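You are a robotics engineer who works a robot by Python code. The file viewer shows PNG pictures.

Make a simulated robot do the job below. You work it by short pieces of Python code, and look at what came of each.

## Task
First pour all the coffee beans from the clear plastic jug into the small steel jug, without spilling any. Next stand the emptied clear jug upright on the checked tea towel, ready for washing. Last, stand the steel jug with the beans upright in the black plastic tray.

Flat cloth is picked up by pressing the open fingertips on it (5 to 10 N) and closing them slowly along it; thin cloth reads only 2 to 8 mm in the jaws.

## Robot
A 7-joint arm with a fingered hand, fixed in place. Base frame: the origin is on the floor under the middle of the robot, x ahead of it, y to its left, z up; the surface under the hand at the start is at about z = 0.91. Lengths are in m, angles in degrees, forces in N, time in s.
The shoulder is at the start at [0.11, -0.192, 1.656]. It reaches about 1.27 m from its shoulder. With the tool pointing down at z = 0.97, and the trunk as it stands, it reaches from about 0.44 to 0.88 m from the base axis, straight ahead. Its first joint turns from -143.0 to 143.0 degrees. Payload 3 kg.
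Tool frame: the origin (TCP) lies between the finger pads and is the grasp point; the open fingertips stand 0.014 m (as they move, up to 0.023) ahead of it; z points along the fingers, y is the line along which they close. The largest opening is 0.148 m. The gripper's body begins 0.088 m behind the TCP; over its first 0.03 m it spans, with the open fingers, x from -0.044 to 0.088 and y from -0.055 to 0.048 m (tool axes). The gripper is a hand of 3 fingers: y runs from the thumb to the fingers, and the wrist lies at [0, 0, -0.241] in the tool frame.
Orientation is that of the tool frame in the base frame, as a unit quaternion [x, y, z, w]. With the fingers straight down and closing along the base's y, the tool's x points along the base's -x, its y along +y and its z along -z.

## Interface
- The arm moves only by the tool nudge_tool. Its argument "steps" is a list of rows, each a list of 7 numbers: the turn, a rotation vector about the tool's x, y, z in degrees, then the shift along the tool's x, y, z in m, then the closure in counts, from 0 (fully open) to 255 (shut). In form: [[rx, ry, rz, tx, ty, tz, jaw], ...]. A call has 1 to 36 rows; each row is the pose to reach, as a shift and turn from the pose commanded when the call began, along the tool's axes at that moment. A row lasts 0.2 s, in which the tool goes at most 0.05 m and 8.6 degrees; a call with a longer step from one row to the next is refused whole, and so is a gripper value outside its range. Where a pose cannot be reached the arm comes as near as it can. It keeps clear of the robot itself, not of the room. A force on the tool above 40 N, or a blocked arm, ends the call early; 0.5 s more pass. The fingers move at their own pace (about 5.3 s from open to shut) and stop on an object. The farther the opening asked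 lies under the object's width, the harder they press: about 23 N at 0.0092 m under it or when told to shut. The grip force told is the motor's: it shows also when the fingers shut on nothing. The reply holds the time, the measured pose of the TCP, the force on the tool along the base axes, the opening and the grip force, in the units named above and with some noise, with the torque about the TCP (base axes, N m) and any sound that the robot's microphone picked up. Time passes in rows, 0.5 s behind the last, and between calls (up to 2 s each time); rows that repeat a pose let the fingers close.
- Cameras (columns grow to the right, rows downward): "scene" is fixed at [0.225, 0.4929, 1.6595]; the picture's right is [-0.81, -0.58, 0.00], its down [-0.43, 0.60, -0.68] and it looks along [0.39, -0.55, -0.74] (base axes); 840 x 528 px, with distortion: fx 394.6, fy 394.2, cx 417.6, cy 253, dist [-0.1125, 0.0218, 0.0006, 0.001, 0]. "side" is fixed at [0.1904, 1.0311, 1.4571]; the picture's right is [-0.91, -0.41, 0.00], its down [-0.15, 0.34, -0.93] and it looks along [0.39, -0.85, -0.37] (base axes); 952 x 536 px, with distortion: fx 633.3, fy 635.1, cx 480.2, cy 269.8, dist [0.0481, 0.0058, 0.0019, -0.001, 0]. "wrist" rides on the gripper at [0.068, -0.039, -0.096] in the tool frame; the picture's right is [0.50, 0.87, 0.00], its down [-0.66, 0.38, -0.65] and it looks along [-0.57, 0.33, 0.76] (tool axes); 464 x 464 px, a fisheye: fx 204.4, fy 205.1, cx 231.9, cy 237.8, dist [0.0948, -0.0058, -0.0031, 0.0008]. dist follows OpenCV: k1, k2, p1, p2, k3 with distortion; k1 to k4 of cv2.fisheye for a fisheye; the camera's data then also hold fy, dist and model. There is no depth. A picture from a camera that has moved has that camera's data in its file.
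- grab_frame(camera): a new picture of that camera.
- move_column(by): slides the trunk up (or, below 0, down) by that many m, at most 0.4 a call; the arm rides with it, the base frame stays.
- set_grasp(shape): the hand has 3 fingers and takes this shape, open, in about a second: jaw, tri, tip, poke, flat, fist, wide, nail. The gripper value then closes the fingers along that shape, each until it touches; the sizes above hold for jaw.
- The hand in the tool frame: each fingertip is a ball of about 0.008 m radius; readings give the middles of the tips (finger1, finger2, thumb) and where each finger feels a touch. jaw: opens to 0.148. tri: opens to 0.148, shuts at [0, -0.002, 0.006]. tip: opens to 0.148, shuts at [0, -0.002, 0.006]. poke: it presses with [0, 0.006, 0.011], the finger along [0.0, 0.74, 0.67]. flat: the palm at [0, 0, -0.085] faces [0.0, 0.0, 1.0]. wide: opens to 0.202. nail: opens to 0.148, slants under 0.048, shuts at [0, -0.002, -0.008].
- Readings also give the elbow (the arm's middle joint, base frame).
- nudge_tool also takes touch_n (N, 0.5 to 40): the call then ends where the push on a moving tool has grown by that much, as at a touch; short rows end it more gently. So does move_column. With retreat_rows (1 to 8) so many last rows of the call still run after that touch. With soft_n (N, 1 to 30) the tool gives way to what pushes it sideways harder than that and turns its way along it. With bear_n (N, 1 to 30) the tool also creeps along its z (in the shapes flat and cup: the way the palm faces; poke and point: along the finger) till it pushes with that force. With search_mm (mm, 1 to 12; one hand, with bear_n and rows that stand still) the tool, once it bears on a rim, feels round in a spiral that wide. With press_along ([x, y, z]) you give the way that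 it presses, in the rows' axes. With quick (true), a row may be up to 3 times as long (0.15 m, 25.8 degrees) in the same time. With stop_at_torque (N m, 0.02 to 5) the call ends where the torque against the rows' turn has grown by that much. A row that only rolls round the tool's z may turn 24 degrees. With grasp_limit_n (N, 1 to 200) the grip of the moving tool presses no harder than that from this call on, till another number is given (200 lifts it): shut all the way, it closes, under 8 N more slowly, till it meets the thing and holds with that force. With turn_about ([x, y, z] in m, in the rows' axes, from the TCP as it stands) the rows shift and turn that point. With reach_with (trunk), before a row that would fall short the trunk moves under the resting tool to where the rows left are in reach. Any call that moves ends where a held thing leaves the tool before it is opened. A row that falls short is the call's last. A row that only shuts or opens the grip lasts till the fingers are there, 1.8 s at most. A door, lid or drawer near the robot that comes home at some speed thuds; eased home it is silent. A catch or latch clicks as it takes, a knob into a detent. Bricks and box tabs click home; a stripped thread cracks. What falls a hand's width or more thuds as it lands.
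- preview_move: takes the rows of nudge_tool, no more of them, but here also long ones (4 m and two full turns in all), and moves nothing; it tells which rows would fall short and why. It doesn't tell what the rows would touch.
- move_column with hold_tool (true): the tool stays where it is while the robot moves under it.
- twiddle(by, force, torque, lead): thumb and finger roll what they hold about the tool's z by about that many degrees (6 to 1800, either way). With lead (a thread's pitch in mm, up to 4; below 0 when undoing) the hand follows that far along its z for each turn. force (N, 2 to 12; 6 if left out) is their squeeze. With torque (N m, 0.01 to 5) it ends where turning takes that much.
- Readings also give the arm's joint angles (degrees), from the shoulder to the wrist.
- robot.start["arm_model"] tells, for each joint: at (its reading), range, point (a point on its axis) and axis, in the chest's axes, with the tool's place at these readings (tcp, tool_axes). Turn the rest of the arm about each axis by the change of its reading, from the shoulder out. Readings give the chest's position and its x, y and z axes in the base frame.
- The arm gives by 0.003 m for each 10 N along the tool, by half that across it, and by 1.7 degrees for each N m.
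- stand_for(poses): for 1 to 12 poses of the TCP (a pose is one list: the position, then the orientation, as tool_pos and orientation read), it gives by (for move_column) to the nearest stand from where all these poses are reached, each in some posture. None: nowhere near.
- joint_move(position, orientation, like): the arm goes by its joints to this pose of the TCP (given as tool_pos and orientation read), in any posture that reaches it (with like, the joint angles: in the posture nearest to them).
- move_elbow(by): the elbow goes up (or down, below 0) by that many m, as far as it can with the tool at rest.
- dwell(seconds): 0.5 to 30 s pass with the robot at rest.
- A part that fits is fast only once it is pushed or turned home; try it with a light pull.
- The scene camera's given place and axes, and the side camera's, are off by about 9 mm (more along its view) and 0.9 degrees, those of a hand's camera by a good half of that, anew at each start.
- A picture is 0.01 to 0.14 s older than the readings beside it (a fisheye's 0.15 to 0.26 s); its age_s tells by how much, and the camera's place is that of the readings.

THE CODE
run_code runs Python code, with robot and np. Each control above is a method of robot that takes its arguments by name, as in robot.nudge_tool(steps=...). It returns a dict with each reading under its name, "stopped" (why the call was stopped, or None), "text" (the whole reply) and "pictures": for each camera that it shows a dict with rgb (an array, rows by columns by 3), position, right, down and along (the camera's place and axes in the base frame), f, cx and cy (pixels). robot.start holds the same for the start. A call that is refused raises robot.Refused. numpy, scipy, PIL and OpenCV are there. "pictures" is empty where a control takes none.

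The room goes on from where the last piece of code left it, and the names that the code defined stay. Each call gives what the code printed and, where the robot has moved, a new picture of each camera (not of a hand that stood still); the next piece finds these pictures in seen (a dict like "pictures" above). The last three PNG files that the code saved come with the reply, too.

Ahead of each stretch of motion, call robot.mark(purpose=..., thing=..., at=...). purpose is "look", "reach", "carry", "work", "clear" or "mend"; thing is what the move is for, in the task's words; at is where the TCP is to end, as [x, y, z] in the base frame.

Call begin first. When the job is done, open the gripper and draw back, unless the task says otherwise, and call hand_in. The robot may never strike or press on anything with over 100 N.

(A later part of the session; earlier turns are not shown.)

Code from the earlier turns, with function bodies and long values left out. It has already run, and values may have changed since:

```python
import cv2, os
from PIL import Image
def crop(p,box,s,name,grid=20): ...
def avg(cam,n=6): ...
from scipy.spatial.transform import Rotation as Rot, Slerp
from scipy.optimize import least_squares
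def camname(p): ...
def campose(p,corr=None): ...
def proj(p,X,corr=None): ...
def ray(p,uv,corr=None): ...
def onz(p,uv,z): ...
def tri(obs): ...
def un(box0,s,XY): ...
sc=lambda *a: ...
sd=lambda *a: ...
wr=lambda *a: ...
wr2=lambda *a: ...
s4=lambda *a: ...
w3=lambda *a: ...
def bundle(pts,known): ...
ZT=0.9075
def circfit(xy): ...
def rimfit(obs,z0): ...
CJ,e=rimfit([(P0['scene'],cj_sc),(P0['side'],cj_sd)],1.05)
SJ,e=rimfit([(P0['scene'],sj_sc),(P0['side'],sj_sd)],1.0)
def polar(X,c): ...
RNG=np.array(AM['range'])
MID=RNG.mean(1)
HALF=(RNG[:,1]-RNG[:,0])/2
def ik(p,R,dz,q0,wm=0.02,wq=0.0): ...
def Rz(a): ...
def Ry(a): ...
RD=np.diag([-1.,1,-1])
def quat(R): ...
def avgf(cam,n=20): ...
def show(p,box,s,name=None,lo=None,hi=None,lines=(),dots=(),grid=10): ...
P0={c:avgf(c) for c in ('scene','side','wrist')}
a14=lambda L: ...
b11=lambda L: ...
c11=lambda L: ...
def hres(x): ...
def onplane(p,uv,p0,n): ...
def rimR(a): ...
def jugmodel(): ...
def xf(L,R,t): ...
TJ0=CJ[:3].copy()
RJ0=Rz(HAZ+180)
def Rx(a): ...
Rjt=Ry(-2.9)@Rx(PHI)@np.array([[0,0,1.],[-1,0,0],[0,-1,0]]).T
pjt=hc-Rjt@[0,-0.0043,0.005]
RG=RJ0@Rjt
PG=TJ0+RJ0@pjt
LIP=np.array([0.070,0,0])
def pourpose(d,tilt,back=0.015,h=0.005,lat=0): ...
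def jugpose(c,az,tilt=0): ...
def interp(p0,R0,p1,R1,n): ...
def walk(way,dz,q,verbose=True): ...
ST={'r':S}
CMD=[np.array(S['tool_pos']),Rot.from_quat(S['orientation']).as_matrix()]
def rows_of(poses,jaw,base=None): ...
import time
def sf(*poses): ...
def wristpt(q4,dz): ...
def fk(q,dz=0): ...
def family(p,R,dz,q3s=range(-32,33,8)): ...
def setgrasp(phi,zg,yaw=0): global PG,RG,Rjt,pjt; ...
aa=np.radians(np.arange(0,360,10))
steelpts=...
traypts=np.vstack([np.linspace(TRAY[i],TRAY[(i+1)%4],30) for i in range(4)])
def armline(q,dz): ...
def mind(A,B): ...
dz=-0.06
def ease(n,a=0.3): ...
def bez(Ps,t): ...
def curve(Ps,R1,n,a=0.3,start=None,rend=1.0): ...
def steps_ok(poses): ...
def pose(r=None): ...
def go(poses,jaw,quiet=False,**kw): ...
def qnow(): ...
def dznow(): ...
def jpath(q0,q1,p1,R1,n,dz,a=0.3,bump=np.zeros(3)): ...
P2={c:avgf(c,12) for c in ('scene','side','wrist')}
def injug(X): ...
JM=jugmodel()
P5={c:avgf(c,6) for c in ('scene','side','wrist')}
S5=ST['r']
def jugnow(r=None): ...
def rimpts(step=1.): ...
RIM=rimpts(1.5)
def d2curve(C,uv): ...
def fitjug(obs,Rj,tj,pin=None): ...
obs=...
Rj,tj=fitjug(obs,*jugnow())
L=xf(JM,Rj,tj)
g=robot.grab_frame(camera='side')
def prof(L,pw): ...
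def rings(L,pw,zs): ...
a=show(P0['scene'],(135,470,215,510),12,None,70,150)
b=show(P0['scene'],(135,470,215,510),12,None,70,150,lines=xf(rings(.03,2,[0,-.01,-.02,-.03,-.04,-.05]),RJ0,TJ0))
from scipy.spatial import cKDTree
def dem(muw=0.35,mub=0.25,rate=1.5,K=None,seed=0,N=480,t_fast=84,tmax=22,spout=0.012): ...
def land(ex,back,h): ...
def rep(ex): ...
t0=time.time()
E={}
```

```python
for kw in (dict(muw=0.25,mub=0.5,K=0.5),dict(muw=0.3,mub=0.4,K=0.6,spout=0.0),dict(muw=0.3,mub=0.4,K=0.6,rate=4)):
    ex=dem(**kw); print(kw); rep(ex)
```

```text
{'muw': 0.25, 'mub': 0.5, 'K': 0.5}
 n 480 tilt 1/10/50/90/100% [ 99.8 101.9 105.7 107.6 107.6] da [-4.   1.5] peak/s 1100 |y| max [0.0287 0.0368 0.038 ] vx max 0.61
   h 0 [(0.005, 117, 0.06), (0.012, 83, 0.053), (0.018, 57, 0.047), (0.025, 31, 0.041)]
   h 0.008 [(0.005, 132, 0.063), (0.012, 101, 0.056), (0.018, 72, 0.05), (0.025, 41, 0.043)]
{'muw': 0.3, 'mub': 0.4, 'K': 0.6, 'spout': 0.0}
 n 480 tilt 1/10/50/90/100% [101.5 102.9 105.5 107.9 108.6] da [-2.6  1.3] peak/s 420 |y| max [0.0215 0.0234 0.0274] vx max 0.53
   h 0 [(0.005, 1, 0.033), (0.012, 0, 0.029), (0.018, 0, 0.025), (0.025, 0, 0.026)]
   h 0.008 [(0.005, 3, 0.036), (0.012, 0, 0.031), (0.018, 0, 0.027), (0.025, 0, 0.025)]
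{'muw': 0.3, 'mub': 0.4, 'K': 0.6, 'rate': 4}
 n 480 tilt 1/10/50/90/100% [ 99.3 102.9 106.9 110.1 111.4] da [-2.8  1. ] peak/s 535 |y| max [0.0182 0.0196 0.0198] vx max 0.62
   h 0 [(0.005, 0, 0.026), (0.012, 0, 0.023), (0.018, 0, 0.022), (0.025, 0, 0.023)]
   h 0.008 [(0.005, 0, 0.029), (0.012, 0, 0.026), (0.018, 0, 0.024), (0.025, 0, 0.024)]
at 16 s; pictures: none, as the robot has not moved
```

```python
for kw in (dict(muw=0.25,mub=0.5,K=None,t_fast=90,rate=1.0),dict(muw=0.25,mub=0.5,K=0.7,t_fast=92,rate=0.7,tmax=32),dict(muw=0.25,mub=0.5,K=2.0,t_fast=90,rate=1.0)):
    ex=dem(**kw); print(kw); rep(ex)
```

```text
{'muw': 0.25, 'mub': 0.5, 'K': None, 't_fast': 90, 'rate': 1.0}
 n 480 tilt 1/10/50/90/100% [ 98.3 100.2 101.9 102.7 102.7] da [0. 0.] peak/s 455 |y| max [0.0273 0.033  0.0373] vx max 0.49
   h 0 [(0.005, 88, 0.048), (0.012, 54, 0.042), (0.018, 21, 0.037), (0.025, 2, 0.035)]
   h 0.008 [(0.005, 100, 0.05), (0.012, 67, 0.044), (0.018, 34, 0.039), (0.025, 3, 0.035)]
{'muw': 0.25, 'mub': 0.5, 'K': 0.7, 't_fast': 92, 'rate': 0.7, 'tmax': 32}
 n 480 tilt 1/10/50/90/100% [ 99.  100.7 103.7 105.2 105.2] da [-1.1  3.1] peak/s 875 |y| max [0.0298 0.0341 0.0376] vx max 0.54
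   h 0 [(0.005, 110, 0.053), (0.012, 74, 0.046), (0.018, 48, 0.041), (0.025, 12, 0.036)]
   h 0.008 [(0.005, 124, 0.056), (0.012, 91, 0.049), (0.018, 61, 0.043), (0.025, 25, 0.038)]
{'muw': 0.25, 'mub': 0.5, 'K': 2.0, 't_fast': 90, 'rate': 1.0}
 n 480 tilt 1/10/50/90/100% [ 98.1  99.7 102.6 103.7 103.7] da [-0.5  1. ] peak/s 455 |y| max [0.0277 0.0331 0.0374] vx max 0.56
   h 0 [(0.005, 95, 0.051), (0.012, 64, 0.044), (0.018, 32, 0.039), (0.025, 3, 0.035)]
   h 0.008 [(0.005, 114, 0.053), (0.012, 74, 0.046), (0.018, 46, 0.041), (0.025, 8, 0.035)]
at 16 s; pictures: none, as the robot has not moved
```

```python
robot.mark(purpose='carry',thing='clear plastic jug',at=(PG+[0,0,.055]).round(4).tolist())
r=go(curve([PG+[0,0,.055]],RG,8,a=0.5),255)
def snap(n=6): return {c:avgf(c,n) for c in ('scene','side','wrist')}
P6=snap(); S6=ST['r']
p,R=pose(S5); Rjt0,pjt0=Rjt.copy(),pjt.copy(); Rjt=Rj.T@R; pjt=Rj.T@(p-tj)
L=xf(JM,*jugnow())
show(P6['wrist'],(0,20,340,300),3.5,'a.png',20,200,lines=L,grid=20)
show(P6['scene'],(100,360,260,520),6,'b.png',20,170,lines=L)
show(P6['side'],(180,336,370,536),5.5,'c.png',0,150,lines=L)
```

```text
time_s: 18.3
tool_pos: [0.6878, 0.528, 1.0607]
orientation: [0.746, 0.288, 0.549, -0.244]
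ft_force: [-0.3, -0.5, -2.3]
torque: [-0.09, -0.11, -0.01]
gripper_width: 0.0203
grasp_force: 23.0
shape: jaw
fingertips: [[0.009, 0.0032, 0.001], [-0.0003, 0.0084, -0.0012], [0.0002, -0.0149, 0.004]]
touch: [-, -, [0.0023, -0.0097, 0.0052]]
joint angles: [-26.9, 10.3, -21.0, 15.8, -35.2, -8.6, 92.4]
elbow: [0.3089, 0.151, 1.1105]
joints allow a turn about the tool's z of: [80.0, -310.0]
trunk travel left (down, up): [-0.714, 0.176]
chest position: [0.0021, 0.0022, 1.5111]
chest axes: [[1.0, 0.0, -0.0012], [0.0, 1.0, -0.0002], [0.0012, 0.0002, 1.0]]
stopped None err mm [-1.   1.2 -0.5] deg [-0.3   0.08 -0.01]
at 19 s; pictures: scene, wrist, side, a.png, b.png, c.png
```

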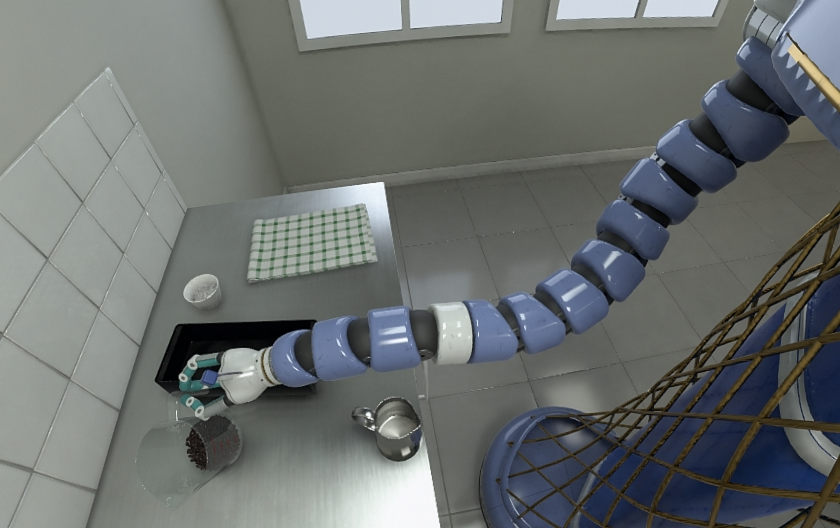

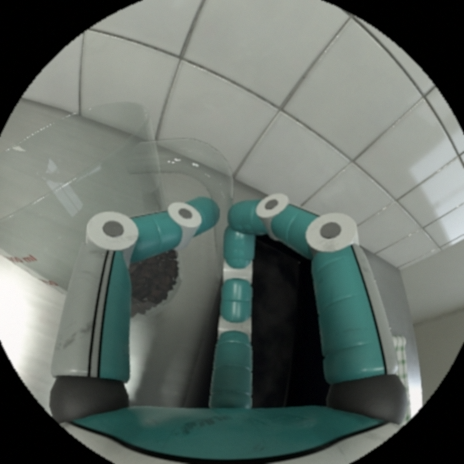

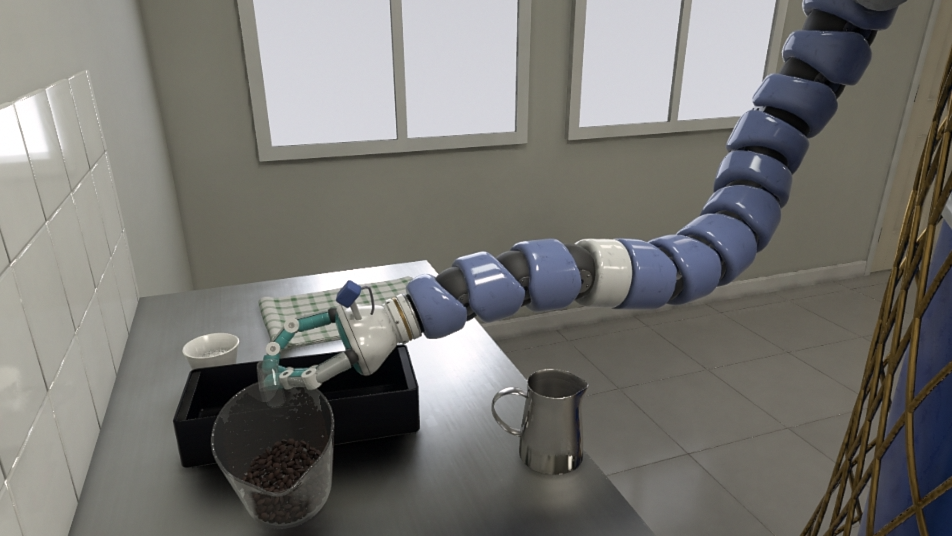

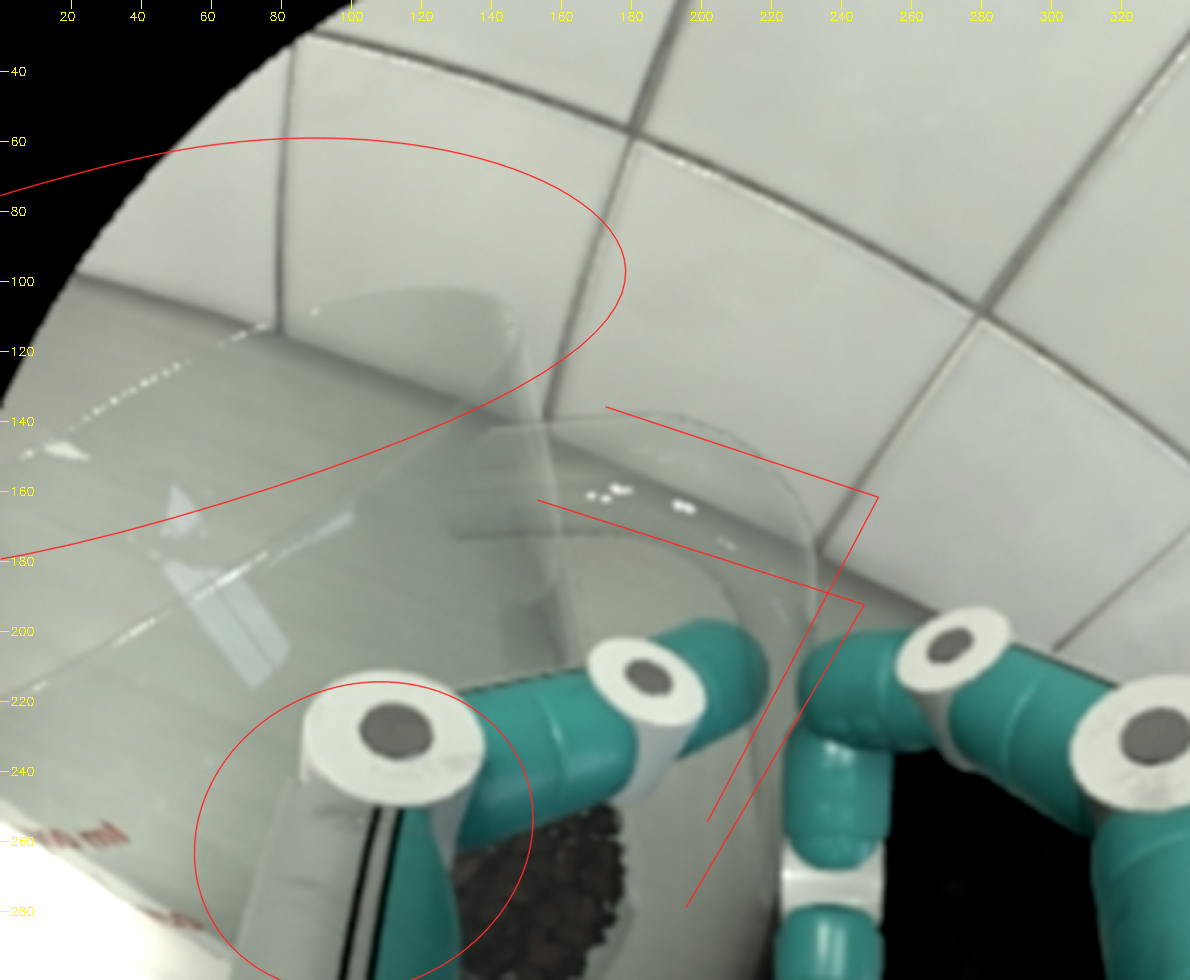

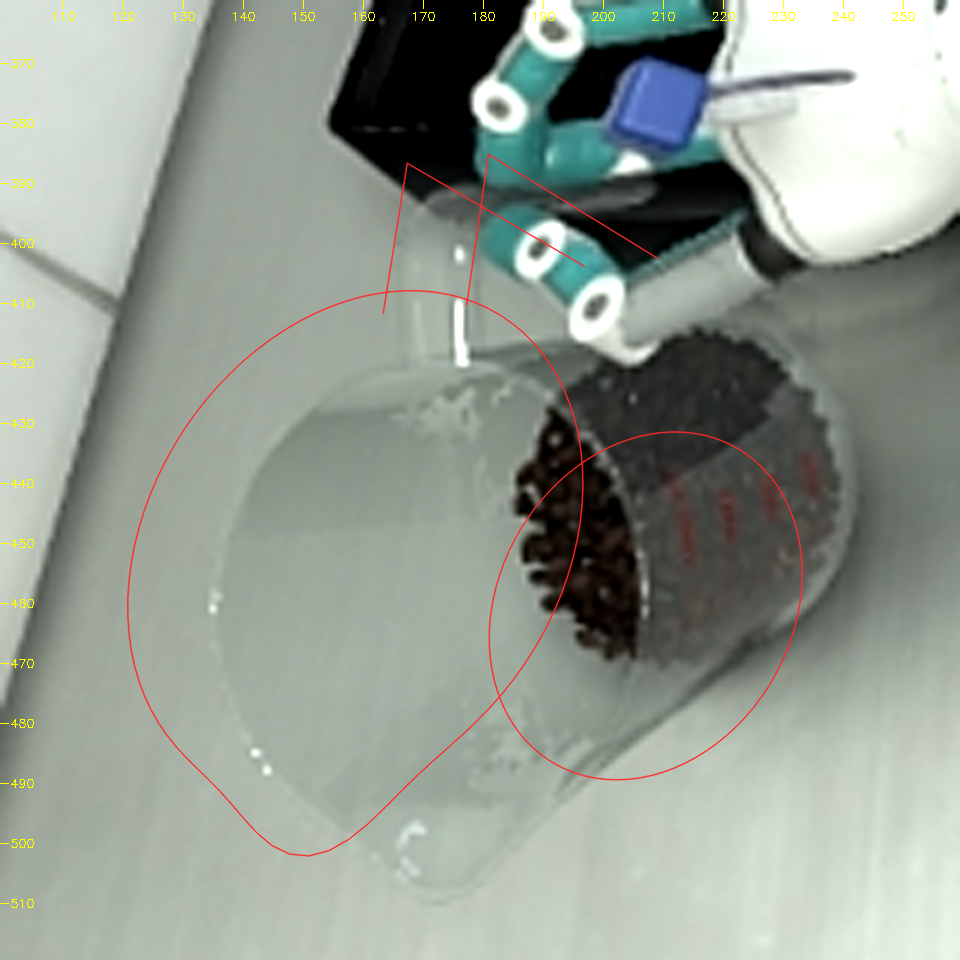

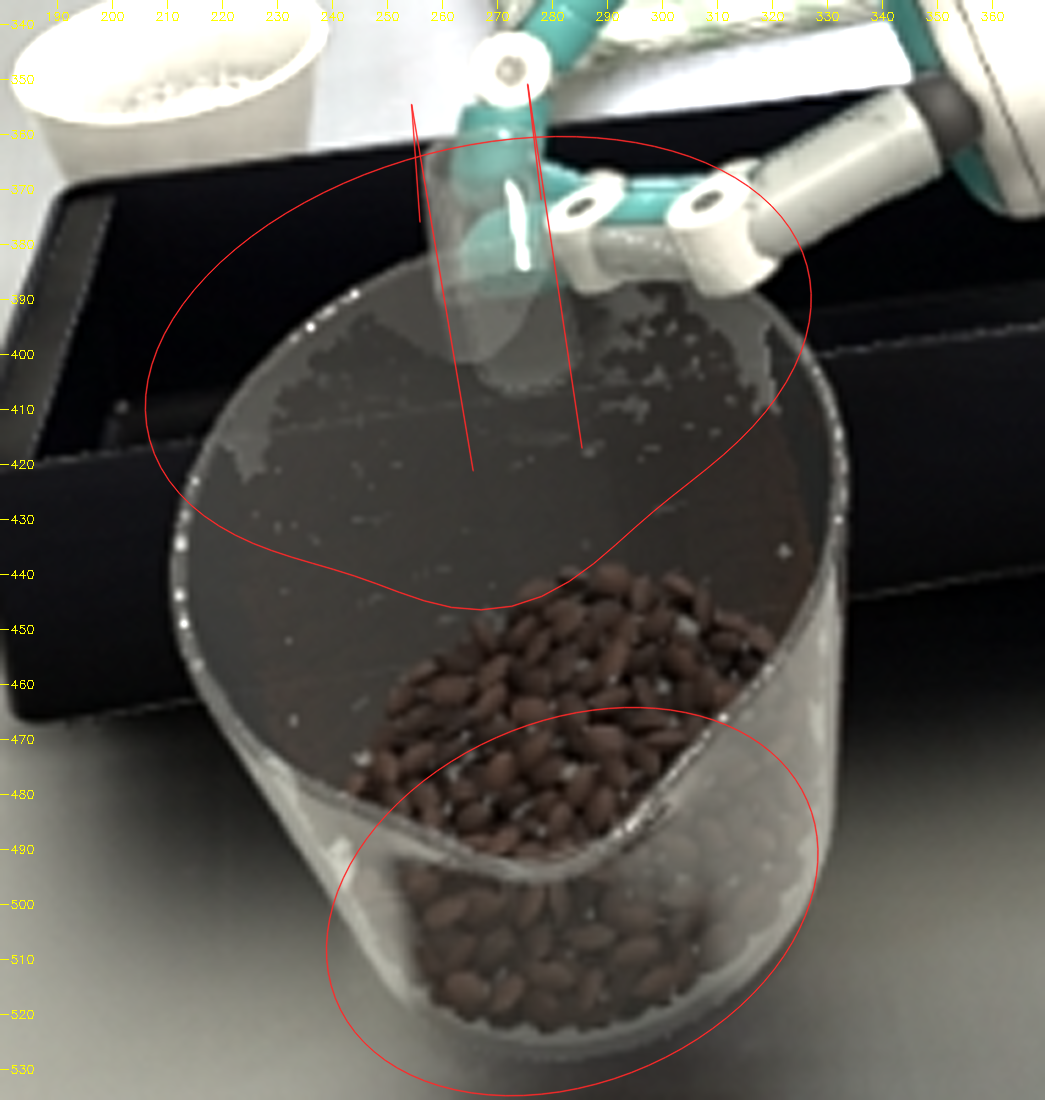

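```python
obs=[(P6['side'],un((180,336),5.5,[(355,294),(311,326),(195,482),(180,545),(184,624),(197,665),(290,775),(420,842),(530,878),(622,828),(723,717),(769,668),(839,519),(838,430),(800,335)])),
(P6['scene'],un((100,360),6,[(214,605),(256,752),(267,770),(440,904),(645,605),(625,500),(565,402),(330,402)])),
(P6['wrist'],un((0,20),3.5,[(110,402),(250,330),(430,288),(515,330),(135,632),(230,579),(38,687)]))]
Rj,tj=fitjug(obs,*jugnow())
L=xf(JM,Rj,tj); print('base min z',L[1][:,2].min(),'tcp in jug',(pose()[0]-tj)@Rj,pjt)
print('total',np.degrees(Rot.from_matrix(RJ0.T@Rj).as_rotvec()))
P6b=snap(3)
show(P6b['side'],(180,336,370,536),5.5,'c.png',0,150,lines=L)
print(np.abs(P6b['wrist']['f32']-P6['wrist']['f32']).mean())
```

```text
rot [ 0.47 19.53 -2.05] shift [ 0.0123  0.001  -0.0325] rms 1.29
base min z 0.9086261002182857 tcp in jug [-0.0989 -0.001  -0.0552] [-0.0993  0.0041 -0.0515]
total [ 1.1062 28.3722 -0.879 ]
2.2635603
at 19 s; pictures: c.png
```

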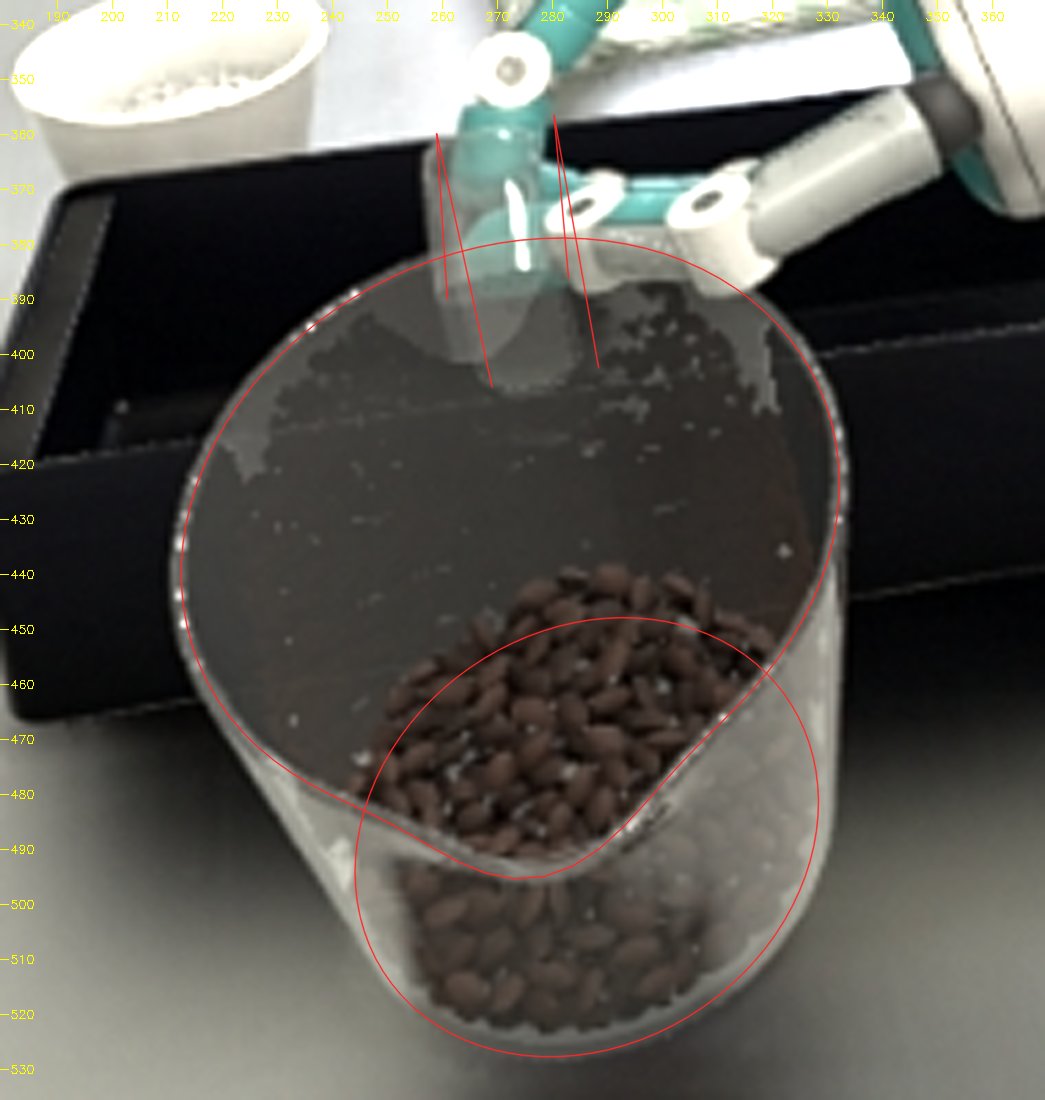

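```python
RJ6,TJ6=Rj.copy(),tj.copy()
def best(p,R,dz,n=8,seed=0,free7=True):
    rg=np.random.default_rng(seed); out=[]
    lo=RNG[:,0].copy(); hi=RNG[:,1].copy()
    if free7: lo[6]=-720; hi[6]=720
    for k in range(n):
        def res(q):
            a,b,J=fk(q,dz); return np.r_[(a-p)*10,Rot.from_matrix(b@R.T).as_rotvec()*3,0.02*(((q-MID)/HALF)**3)[:6]]
        q0=MID+HALF*rg.uniform(-.7,.7,7); q0[0]=-40; q0[3]=20
        o=least_squares(res,q0,bounds=(lo,hi),max_nfev=50); out.append((round(np.linalg.norm(o.fun[:6]),2),np.abs((o.x-MID)/HALF)[:6].max().round(2),o.x))
    out.sort(key=lambda s:s[:2]); return out[0]
for xy in ((0.625,0.603),(0.58,0.56),(0.54,0.52),(0.50,0.50)):
    for dz_ in (-0.06,-0.2,-0.3):
        e,m,q=best(np.array([*xy,1.04]),RD,dz_,3); print(xy,round(np.hypot(xy[0]-.11,xy[1]+.192),3),dz_,e,m,q.round(0))
def toppour(d,tilt,back=0.02,h=0.005):
    Rj=Rz(d)@Ry(tilt); lip=np.array([*SJ[:2],SJ[2]+h])-back*Rz(d)[:,0]; o=lip-Rj@LIP
    return o+Rj@[0,0,-.015],Rj@RD
for dz_ in (0.1,-0.06):
    for d in (-100,-80,-60,-40,-20):
        for tl in (60,95,120):
            e,m,q=best(*toppour(d,tl),dz_,4); J=fk(q,dz_)[2]; print(dz_,d,tl,e,m,q.round(0),'low',J[J[:,2].argmin()].round(2),'body',np.hypot(J[3:,0],J[3:,1]).min().round(2))
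```

```text
(0.625, 0.603) 0.947 -0.06 0.77 0.75 [-57.  29.  -0.   0.  -0. -26. -33.]
(0.625, 0.603) 0.947 -0.2 0.7 0.86 [-57.  33.  -0.   0.  -0. -30. -33.]
(0.625, 0.603) 0.947 -0.3 0.76 0.93 [-57.  35.  -0.   1.  -0. -32. -33.]
(0.58, 0.56) 0.887 -0.06 0.33 0.75 [-58.  29.  -0.   1.  -0. -29. -32.]
(0.58, 0.56) 0.887 -0.2 0.27 0.86 [-58.  33.  -0.   1.  -0. -32. -32.]
(0.58, 0.56) 0.887 -0.3 0.33 0.94 [-58.  35.  -0.   1.  -0. -35. -32.]
(0.54, 0.52) 0.832 -0.06 0.0 0.76 [-45.  29. -10.   0.  -1. -30. -26.]
(0.54, 0.52) 0.832 -0.2 0.0 0.87 [-39.  33. -14.   1.   4. -34. -23.]
(0.54, 0.52) 0.832 -0.3 0.0 0.95 [-45.  35.  -9.   2.   5. -37. -25.]
(0.5, 0.5) 0.794 -0.06 0.0 0.84 [-28.  27. -22.   4.  -7. -33. -19.]
(0.5, 0.5) 0.794 -0.2 0.0 0.89 [-24.  32. -24.   3.   5. -35. -16.]
(0.5, 0.5) 0.794 -0.3 0.0 0.97 [-28.  35. -21.   3.  11. -38. -16.]
0.1 -100 60 0.0 0.67 [-46.  -0.  -9.  28.  21. -21.  47.] low [ 0.18 -0.01  1.16] body 0.15
0.1 -100 95 0.0 0.43 [-57.  -2.   6.  22. -49.   9. 150.] low [0.33 0.06 1.08] body 0.22
0.1 -100 120 0.0 0.62 [-56.   2.   3.  12. -18.  24. 114.] low [0.33 0.06 0.96] body 0.22
0.1 -80 60 0.0 0.58 [-51.   2.   7.  26.  58. -22.  42.] low [ 0.3  -0.06  1.17] body 0.22
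0.1 -80 95 0.0 0.45 [-56.   1.  11.  18. -51.  18. 160.] low [0.43 0.14 1.08] body 0.22
0.1 -80 120 0.0 0.78 [-51.   5.   6.   8. -35.  31. 132.] low [0.42 0.06 0.97] body 0.21
0.1 -60 60 0.0 0.6 [ -63.    4.   19.   21.  -89.   23. -157.] low [0.44 0.27 1.17] body 0.2
0.1 -60 95 0.0 0.71 [-89.   3.  25.   8. -20.  27. 152.] low [0.5  0.16 1.08] body 0.2
0.1 -60 120 0.06 1.0 [-37.  14.   3.  -2. -67.  39. 127.] low [0.5  0.16 0.98] body 0.22
0.1 -40 60 0.0 0.77 [ -71.    7.   23.   16.  -78.   30. -177.] low [0.46 0.29 1.17] body 0.19
0.1 -40 95 0.0 0.94 [-40.  12.   5.   7. -85.  37. 154.] low [0.56 0.21 1.08] body 0.22
0.1 -40 120 0.53 1.0 [-24.  15.  -2.  -1. -88.  39. 138.] low [0.53 0.18 1.02] body 0.24
0.1 -20 60 0.0 0.96 [ -70.   12.   20.   12.  -92.   37. -194.] low [0.48 0.31 1.17] body 0.18
0.1 -20 95 0.34 1.0 [ -32.   20.   -0.   -2. -111.   39. -222.] low [0.57 0.25 1.1 ] body 0.23
0.1 -20 120 1.1 1.0 [ -16.   17.   -7.   -3. -102.   39. -218.] low [0.54 0.2  1.06] body 0.25
-0.06 -100 60 0.0 0.85 [ -58.    3.   23.   33. -133.   22.  -78.] low [ 0.33 -0.14  1.09] body 0.21
-0.06 -100 95 0.0 0.72 [-58.  -3.  15.  29.  69.  -4.  53.] low [ 0.28 -0.15  1.01] body 0.23
-0.06 -100 120 0.0 0.48 [-52.  -2.   3.  23. -30.  14. 133.] low [ 0.29 -0.    0.94] body 0.22
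-0.06 -80 60 0.0 0.74 [ -54.    4.   22.   30. -107.   22. -109.] low [ 0.35 -0.13  1.1 ] body 0.21
-0.06 -80 95 0.0 0.6 [ -50.    0.   16.   26.  -65.   14. -166.] low [ 0.33 -0.14  1.01] body 0.22
-0.06 -80 120 0.0 0.52 [-55.   1.  11.  20. -26.  20. 149.] low [ 0.39 -0.01  0.94] body 0.22
-0.06 -60 60 0.0 0.67 [ -55.    7.   21.   26.  -87.   26. -135.] low [ 0.37 -0.11  1.11] body 0.2
-0.06 -60 95 0.0 0.6 [ -53.    4.   18.   21.  -53.   23. -174.] low [ 0.39 -0.1   1.04] body 0.21
-0.06 -60 120 0.0 0.75 [-57.   5.  14.  14. -30.  29. 161.] low [0.47 0.01 0.95] body 0.21
-0.06 -40 60 0.0 0.83 [ -60.    9.   23.   22.  -76.   32. -154.] low [ 0.39 -0.06  1.13] body 0.19
-0.06 -40 95 0.0 0.86 [ -56.    9.   18.   15.  -54.   34. -179.] low [ 0.44 -0.03  1.06] body 0.2
-0.06 -40 120 0.0 1.0 [-37.  11.   3.   8. -61.  39. 168.] low [0.57 0.13 0.95] body 0.22
-0.06 -20 60 0.0 1.0 [ -71.   12.   26.   16.  -73.   39. -174.] low [0.48 0.31 1.17] body 0.17
-0.06 -20 95 0.42 1.0 [123. -12. -16. -12. 119.  39. 181.] low [0.58 0.1  1.08] body 0.2
-0.06 -20 120 0.75 1.0 [135. -11.  -7. -10. 125.  39. 181.] low [0.54 0.08 0.98] body 0.21
at 19 s; pictures: none, as the robot has not moved
```

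```python
Rjt,pjt=Rjt0.copy(),pjt0.copy()
NEW=np.array([0.48,0.53,CJ[2]]); NAZ=165
Pf,Rf=jugpose(NEW,NAZ)
foot=np.array([*NEW[:2],ZT])+Rz(NAZ)@[0.047,0,0]
def rock(a): return foot+Rz(NAZ)@Ry(a)@Rz(NAZ).T@(Pf-foot)
Pt=rock(29); print(Pf,Pt,CMD[0])
path=curve([CMD[0]+[-0.005,0,.04],Pt+[0.01,0,.03],Pt+[0,0,.006]],Rf,22,a=0.4)
def handpts(p,R,rt=0.012):
    rd=np.interp(rt,[.008,.028,.066,.082],[.026,.040,.068,.0785]); rm=np.interp(rt,[.008,.028,.066,.082],[.049,.0574,.066,.0653]); out=[]
    for a in (30,150,270):
        e=Rz(a)[:,0]; J=[e*rt+[0,0,.005],e*rd+[0,0,-.016],e*rm+[0,0,-.046],e*.037+[0,0,-.092]]
        out+=[np.linspace(J[i],J[i+1],6) for i in range(3)]
    for z,rr in((-.095,.039),(-.12,.036),(-.15,.022)): out.append(np.c_[rr*np.cos(aa[::2]),rr*np.sin(aa[::2]),0*aa[::2]+z])
    out.append(np.array([[.068,-.039,-.096],[.08,-.046,-.11]]))
    return np.vstack(out)@R.T+p
path2=[(rock(a),Rf) for a in 29*(1-ease(12,.4))]
for q3 in (-30,-10):
  q=qnow(); q[2]=q3
  for p_,R_ in path[::4]+path2[3::4]+[(Pf-Rf[:,2]*.035,Rf)]:
    q,e=ik(p_,R_,dz,q,wm=0,wq=0.01); hp=handpts(p_,R_)
    print(p_.round(3),q.round(0),'arm-steel',mind(armline(q,dz),steelpts).round(3),'hand steel/tray',(mind(hp,steelpts)-.009).round(3),(mind(hp,traypts)-.009).round(3))
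print(steps_ok(path),robot.preview_move(steps=rows_of(path+path2,255))['text'])
```

```text
[0.5744 0.4998 1.0062] [0.5106 0.517  1.0646] [0.6888 0.5268 1.0612]
[0.689 0.527 1.062] [-22.  10. -24.  15. -39.  -8.  91.] arm-steel 0.126 hand steel/tray 0.142 0.047
[0.679 0.526 1.075] [-19.   9. -26.  16. -25.  -9.  73.] arm-steel 0.142 hand steel/tray 0.145 0.059
[0.634 0.524 1.088] [-21.   7. -27.  19. -10. -12.  52.] arm-steel 0.151 hand steel/tray 0.128 0.08
[0.569 0.52  1.089] [-25.   5. -28.  22.  -2. -16.  40.] arm-steel 0.135 hand steel/tray 0.096 0.098
[0.522 0.517 1.079] [-26.   4. -28.  23.   4. -19.  32.] arm-steel 0.114 hand steel/tray 0.073 0.109
[0.511 0.517 1.071] [-25.   4. -27.  23.   8. -20.  29.] arm-steel 0.106 hand steel/tray 0.064 0.107
[0.53  0.512 1.052] [-22.   4. -26.  22.  12. -20.  27.] arm-steel 0.096 hand steel/tray 0.052 0.082
[0.56  0.504 1.025] [-17.   5. -24.  20.  18. -19.  24.] arm-steel 0.092 hand steel/tray 0.05 0.043
[0.574 0.5   1.006] [-15.   5. -23.  19.  22. -18.  22.] arm-steel 0.093 hand steel/tray 0.052 0.021
[0.567 0.467 1.016] [-16.   4. -23.  21.  21. -21.  22.] arm-steel 0.093 hand steel/tray 0.046 0.014
[0.689 0.527 1.062] [-34.  11. -16.  17. -28. -10.  94.] arm-steel 0.123 hand steel/tray 0.142 0.047
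[0.679 0.526 1.075] [-34.  10. -16.  18. -17. -11.  81.] arm-steel 0.138 hand steel/tray 0.145 0.059
[0.634 0.524 1.088] [-35.   9. -16.  21.  -3. -14.  66.] arm-steel 0.15 hand steel/tray 0.128 0.08
[0.569 0.52  1.089] [-38.   7. -15.  24.   7. -17.  57.] arm-steel 0.135 hand steel/tray 0.096 0.098
[0.522 0.517 1.079] [-39.   6. -15.  25.  15. -19.  50.] arm-steel 0.114 hand steel/tray 0.073 0.109
[0.511 0.517 1.071] [-38.   6. -14.  25.  21. -19.  46.] arm-steel 0.106 hand steel/tray 0.064 0.107
[0.53  0.512 1.052] [-35.   6. -14.  23.  25. -19.  42.] arm-steel 0.096 hand steel/tray 0.052 0.082
[0.56  0.504 1.025] [-32.   7. -13.  21.  31. -18.  37.] arm-steel 0.092 hand steel/tray 0.05 0.043
[0.574 0.5   1.006] [-30.   7. -12.  20.  35. -17.  34.] arm-steel 0.093 hand steel/tray 0.052 0.021
[0.567 0.467 1.016] [-30.   5. -12.  23.  34. -19.  36.] arm-steel 0.093 hand steel/tray 0.046 0.014
(np.float64(0.0164), np.float64(2.06)) every row is in reach
fingertips at the last pose, as now bent (base frame): [[0.578, 0.504, 1.014], [0.581, 0.498, 1.005], [0.56, 0.508, 1.005]]
at 19 s; pictures: scene, wrist, side
```

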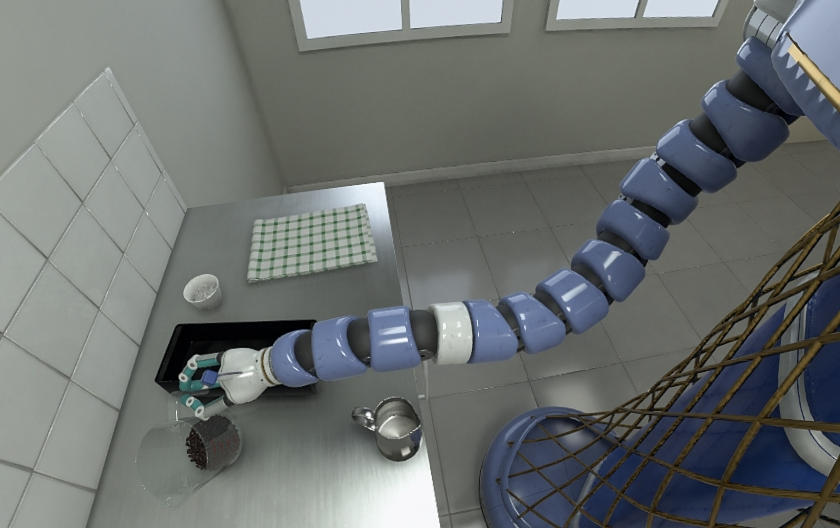

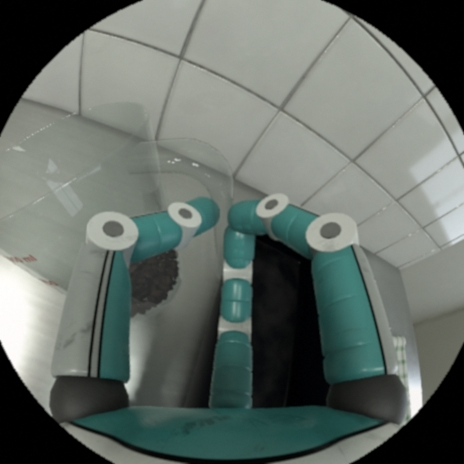

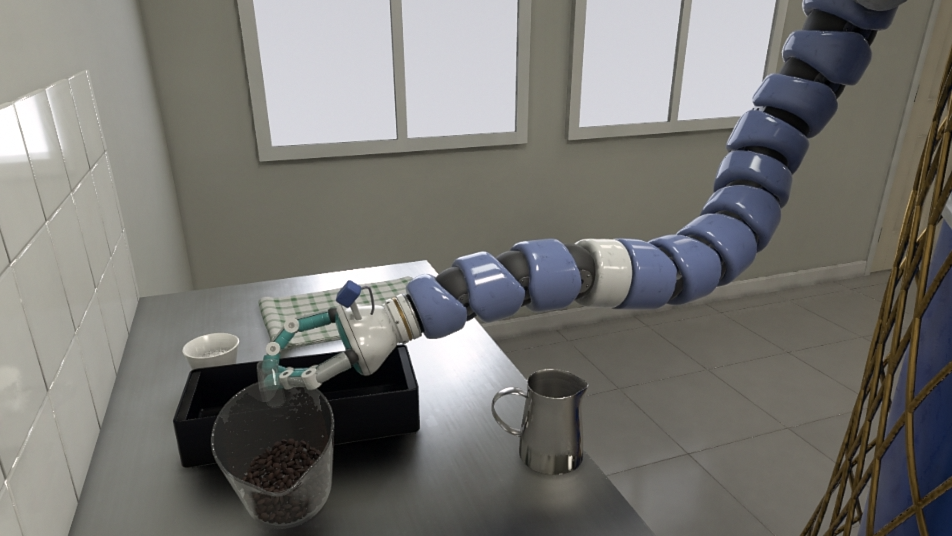

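```python
def topjug(Rj,o,Y,gz=-0.035): return o+Rj@[0,0,gz],Rj@Rz(Y)@RD
def lipjug(d,tilt,back=0.02,h=0.005,lat=0):
    Rj=Rz(d)@Ry(tilt); lip=np.array([*SJ[:2],SJ[2]+h])+Rz(d)@[-back,lat,0]; return Rj,lip-Rj@LIP
for Y in (10,50):
  for d in (270,280,290,300):
    W=[path[-1],(Pf,Rf),(Pf-Rf[:,2]*.05+[0,0,.03],Rf),(Pf-Rf[:,2]*.05+[0,0,.13],Rf),topjug(Rz(NAZ),NEW+[0,0,.1],Y),topjug(Rz(NAZ),NEW,Y),topjug(Rz(NAZ),NEW+[0,0,.05],Y),
       topjug(Rz(230)@Ry(15),np.array([.41,.48,1.11]),Y)]+[topjug(*lipjug(d,t,b,h),Y) for t,b,h in ((45,.05,.04),(65,.04,.025),(85,.02,.01),(95,.02,.005),(105,.02,.005),(115,.02,.005),(125,.02,.005),(132,.02,.01))]
    print(Y,d,robot.preview_move(steps=rows_of(W,255))['text'].split('\n')[0][:220])
    if d==290:
        q=qnow(); p_,R_=pose()
        for p1,R1 in W:
            em=0
            for a,b in interp(p_,R_,p1,R1,4): q,e=ik(a,b,dz,q,wm=0.004,wq=0.01); em=max(e,em)
            p_,R_=p1,R1; J=fk(q,dz)[2]; print('   ',q.round(0),round(em,3),'low',J[J[:,2].argmin()].round(2),'body',np.hypot(J[3:,0],J[3:,1]).min().round(2),'hand-steel',(mind(handpts(p1,R1,.066),steelpts)-.009).round(3))
```

```text
10 270 every row is in reach
10 280 every row is in reach
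10 290 every row is in reach
    [-34.   5. -18.  24.  17. -20.  40.] 0.0 low [0.19 0.04 1.07] body 0.15 hand-steel 0.063
    [-26.   7. -15.  20.  31. -18.  31.] 0.0 low [0.31 0.07 1.05] body 0.2 hand-steel 0.052
    [-28.   5. -15.  25.  28. -22.  36.] 0.0 low [0.29 0.05 1.05] body 0.18 hand-steel 0.063
    [-31.   6. -15.  28.  21. -25.  47.] 0.0 low [0.24 0.03 1.08] body 0.18 hand-steel 0.144
    [-45.  26. -13.  10.  -6. -39. 163.] 0.0 low [0.48 0.53 1.3 ] body 0.22 hand-steel 0.147
    [-46.  24. -12.   8.  -7. -35. 162.] 0.0 low [0.48 0.53 1.2 ] body 0.21 hand-steel 0.114
    [-42.  26. -15.   8.  -7. -36. 164.] 0.0 low [0.48 0.53 1.25] body 0.22 hand-steel 0.122
    [-30.  14. -36.  17. -58. -36.  84.] 0.0 low [0.19 0.08 1.24] body 0.19 hand-steel 0.05
    [-38.   7. -33.  29. -26. -39.   7.] 0.0 low [0.11 0.04 1.18] body 0.12 hand-steel 0.056
    [-30.   3. -30.  30.   5. -38.   5.] 0.0 low [0.15 0.06 1.13] body 0.1 hand-steel 0.041
    [-17.   0. -25.  27.  37. -36.   1.] 0.0 low [0.23 0.05 1.07] body 0.11 hand-steel 0.022
    [-13.   0. -21.  25.  54. -34.  -2.] 0.0 low [0.24 0.02 1.03] body 0.13 hand-steel 0.015
    [-11.   0. -18.  22.  69. -33.  -7.] 0.0 low [0.24 0.   1.01] body 0.14 hand-steel 0.013
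    [ -9.   1. -16.  20.  82. -32. -15.] 0.0 low [0.39 0.03 0.97] body 0.16 hand-steel 0.006
    [ -8.   2. -15.  16.  93. -33. -24.] 0.0 low [0.39 0.04 0.93] body 0.18 hand-steel 0.003
    [ -9.   3. -14.  14. 101. -34. -30.] 0.0 low [0.39 0.05 0.91] body 0.19 hand-steel 0.003
10 300 every row is in reach
50 270 every row is in reach
50 280 every row is in reach
50 290 every row is in reach
    [-34.   5. -18.  24.  17. -20.  40.] 0.0 low [0.19 0.04 1.07] body 0.15 hand-steel 0.063
    [-26.   7. -15.  20.  31. -18.  31.] 0.0 low [0.31 0.07 1.05] body 0.2 hand-steel 0.052
    [-28.   5. -15.  25.  28. -22.  36.] 0.0 low [0.29 0.05 1.05] body 0.18 hand-steel 0.063
    [-31.   6. -15.  28.  21. -25.  47.] 0.0 low [0.24 0.03 1.08] body 0.18 hand-steel 0.144
    [-45.  26. -13.  10.  -6. -39. 123.] 0.0 low [0.48 0.53 1.3 ] body 0.22 hand-steel 0.13
    [-45.  25. -13.   7.  -7. -35. 123.] 0.0 low [0.48 0.53 1.2 ] body 0.22 hand-steel 0.09
    [-39.  26. -16.   6.  -6. -35. 125.] 0.0 low [0.48 0.53 1.25] body 0.23 hand-steel 0.102
    [-30.  14. -36.  17. -58. -36.  44.] 0.0 low [0.19 0.08 1.24] body 0.19 hand-steel 0.081
    [-38.   7. -33.  29. -26. -39. -33.] 0.0 low [0.11 0.04 1.18] body 0.12 hand-steel 0.056
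    [-30.   3. -30.  30.   5. -38. -35.] 0.0 low [0.15 0.06 1.13] body 0.1 hand-steel 0.041
    [-17.   0. -25.  27.  37. -36. -39.] 0.0 low [0.23 0.05 1.07] body 0.11 hand-steel 0.022
    [-13.   0. -21.  25.  54. -34. -42.] 0.0 low [0.24 0.02 1.03] body 0.13 hand-steel 0.015
    [-11.   0. -18.  22.  69. -33. -47.] 0.0 low [0.24 0.   1.01] body 0.14 hand-steel 0.013
    [ -9.   1. -16.  20.  82. -32. -55.] 0.0 low [0.39 0.03 0.97] body 0.16 hand-steel 0.006
    [ -8.   2. -15.  16.  93. -33. -64.] 0.0 low [0.39 0.04 0.93] body 0.18 hand-steel 0.003
    [ -9.   3. -14.  14. 101. -34. -70.] 0.0 low [0.39 0.05 0.91] body 0.19 hand-steel 0.003
50 300 every row is in reach
at 19 s; pictures: scene, wrist, side
```

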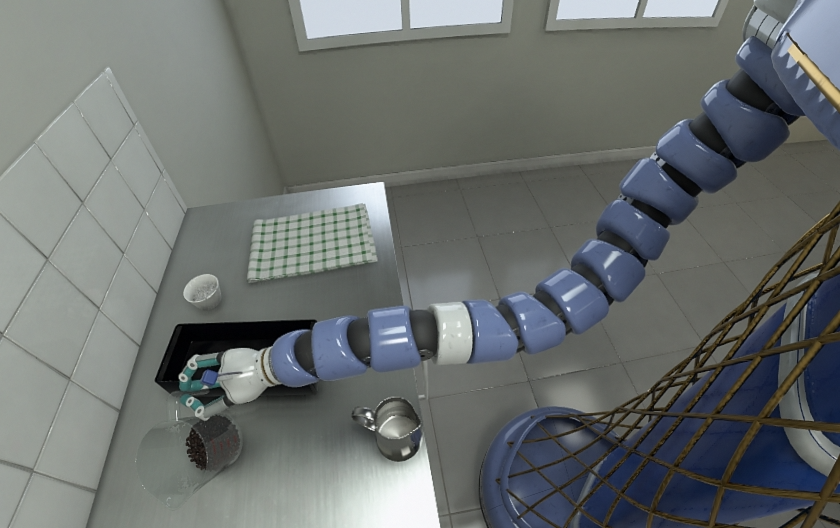

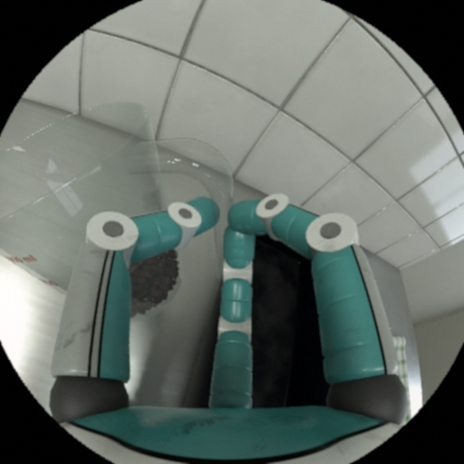

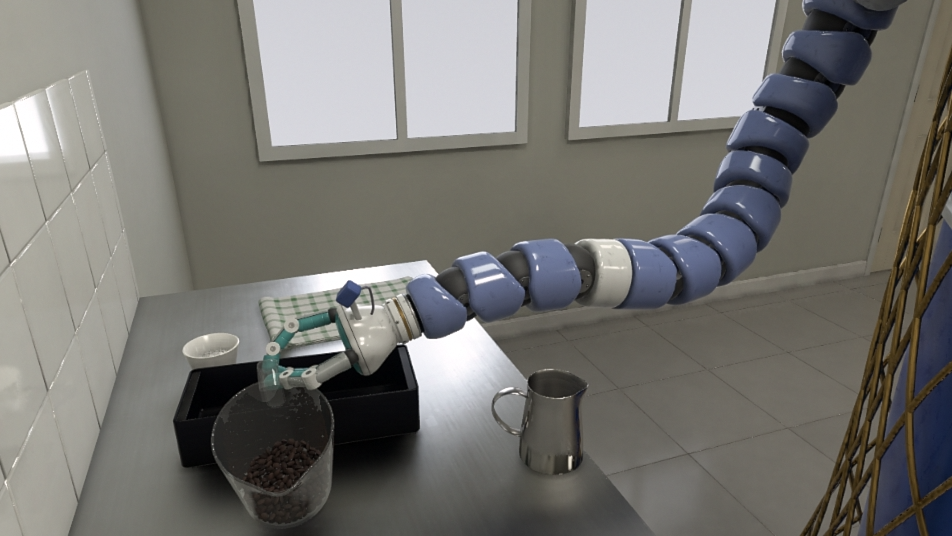

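```python
NEW=np.array([0.474,0.535,CJ[2]]); NAZ=165
Pf,Rf=jugpose(NEW,NAZ); foot=np.array([*NEW[:2],ZT])+Rz(NAZ)@[0.047,0,0]; Pt=rock(29)
path=curve([CMD[0]+[-0.005,0,.035],Pt+[0.01,0,.025],Pt+[0,0,.008]],Rf,24,a=0.4)
robot.mark(purpose='mend',thing='clear plastic jug',at=Pf.round(4).tolist())
r=go(path,255)
P7=snap(); S7=ST['r']
def sethold(Rj,tj,r=None):
    global Rjt,pjt
    p,R=pose(r); Rjt=Rj.T@R; pjt=Rj.T@(p-tj)
sethold(RJ6,TJ6,S6); L=xf(JM,*jugnow())
def around(p,X,w,h):
    u=proj(p,X)[0]; H_,W_=p['rgb'].shape[:2]; x=int(np.clip(u[0]-w/2,0,W_-w)); y=int(np.clip(u[1]-h/2,0,H_-h)); return (x,y,x+w,y+h)
c=(L[0].mean(0)+L[1].mean(0))/2
B={'scene':around(P7['scene'],c,160,160),'side':around(P7['side'],c,200,200)}; print(B)
show(P7['scene'],B['scene'],6,'b.png',20,220,lines=L)
show(P7['side'],B['side'],5,'c.png',0,170,lines=L)
```

```text
time_s: 23.7
tool_pos: [0.5031, 0.5241, 1.073]
orientation: [0.636, 0.481, 0.46, -0.389]
ft_force: [0.3, -0.6, -2.6]
torque: [-0.04, -0.12, 0.03]
gripper_width: 0.0205
grasp_force: 23.1
shape: jaw
fingertips: [[0.009, 0.0032, 0.001], [-0.0003, 0.0084, -0.0012], [0.0002, -0.0149, 0.004]]
touch: [-, -, [0.002, -0.0114, 0.0046]]
joint angles: [-32.3, 5.0, -21.6, 24.0, 13.0, -19.9, 37.1]
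elbow: [0.2355, 0.1059, 1.087]
joints allow a turn about the tool's z of: [150.0, -270.0]
trunk travel left (down, up): [-0.714, 0.176]
chest position: [0.0015, 0.0019, 1.5111]
chest axes: [[1.0, 0.0, -0.0009], [0.0, 1.0, -0.0001], [0.0009, 0.0001, 1.0]]
stopped None err mm [-1.5  2.1  0.4] deg [ 0.07  0.09 -0.04]
{'scene': (215, 368, 375, 528), 'side': (364, 336, 564, 536)}
at 24 s; pictures: scene, wrist, side, b.png, c.png
```

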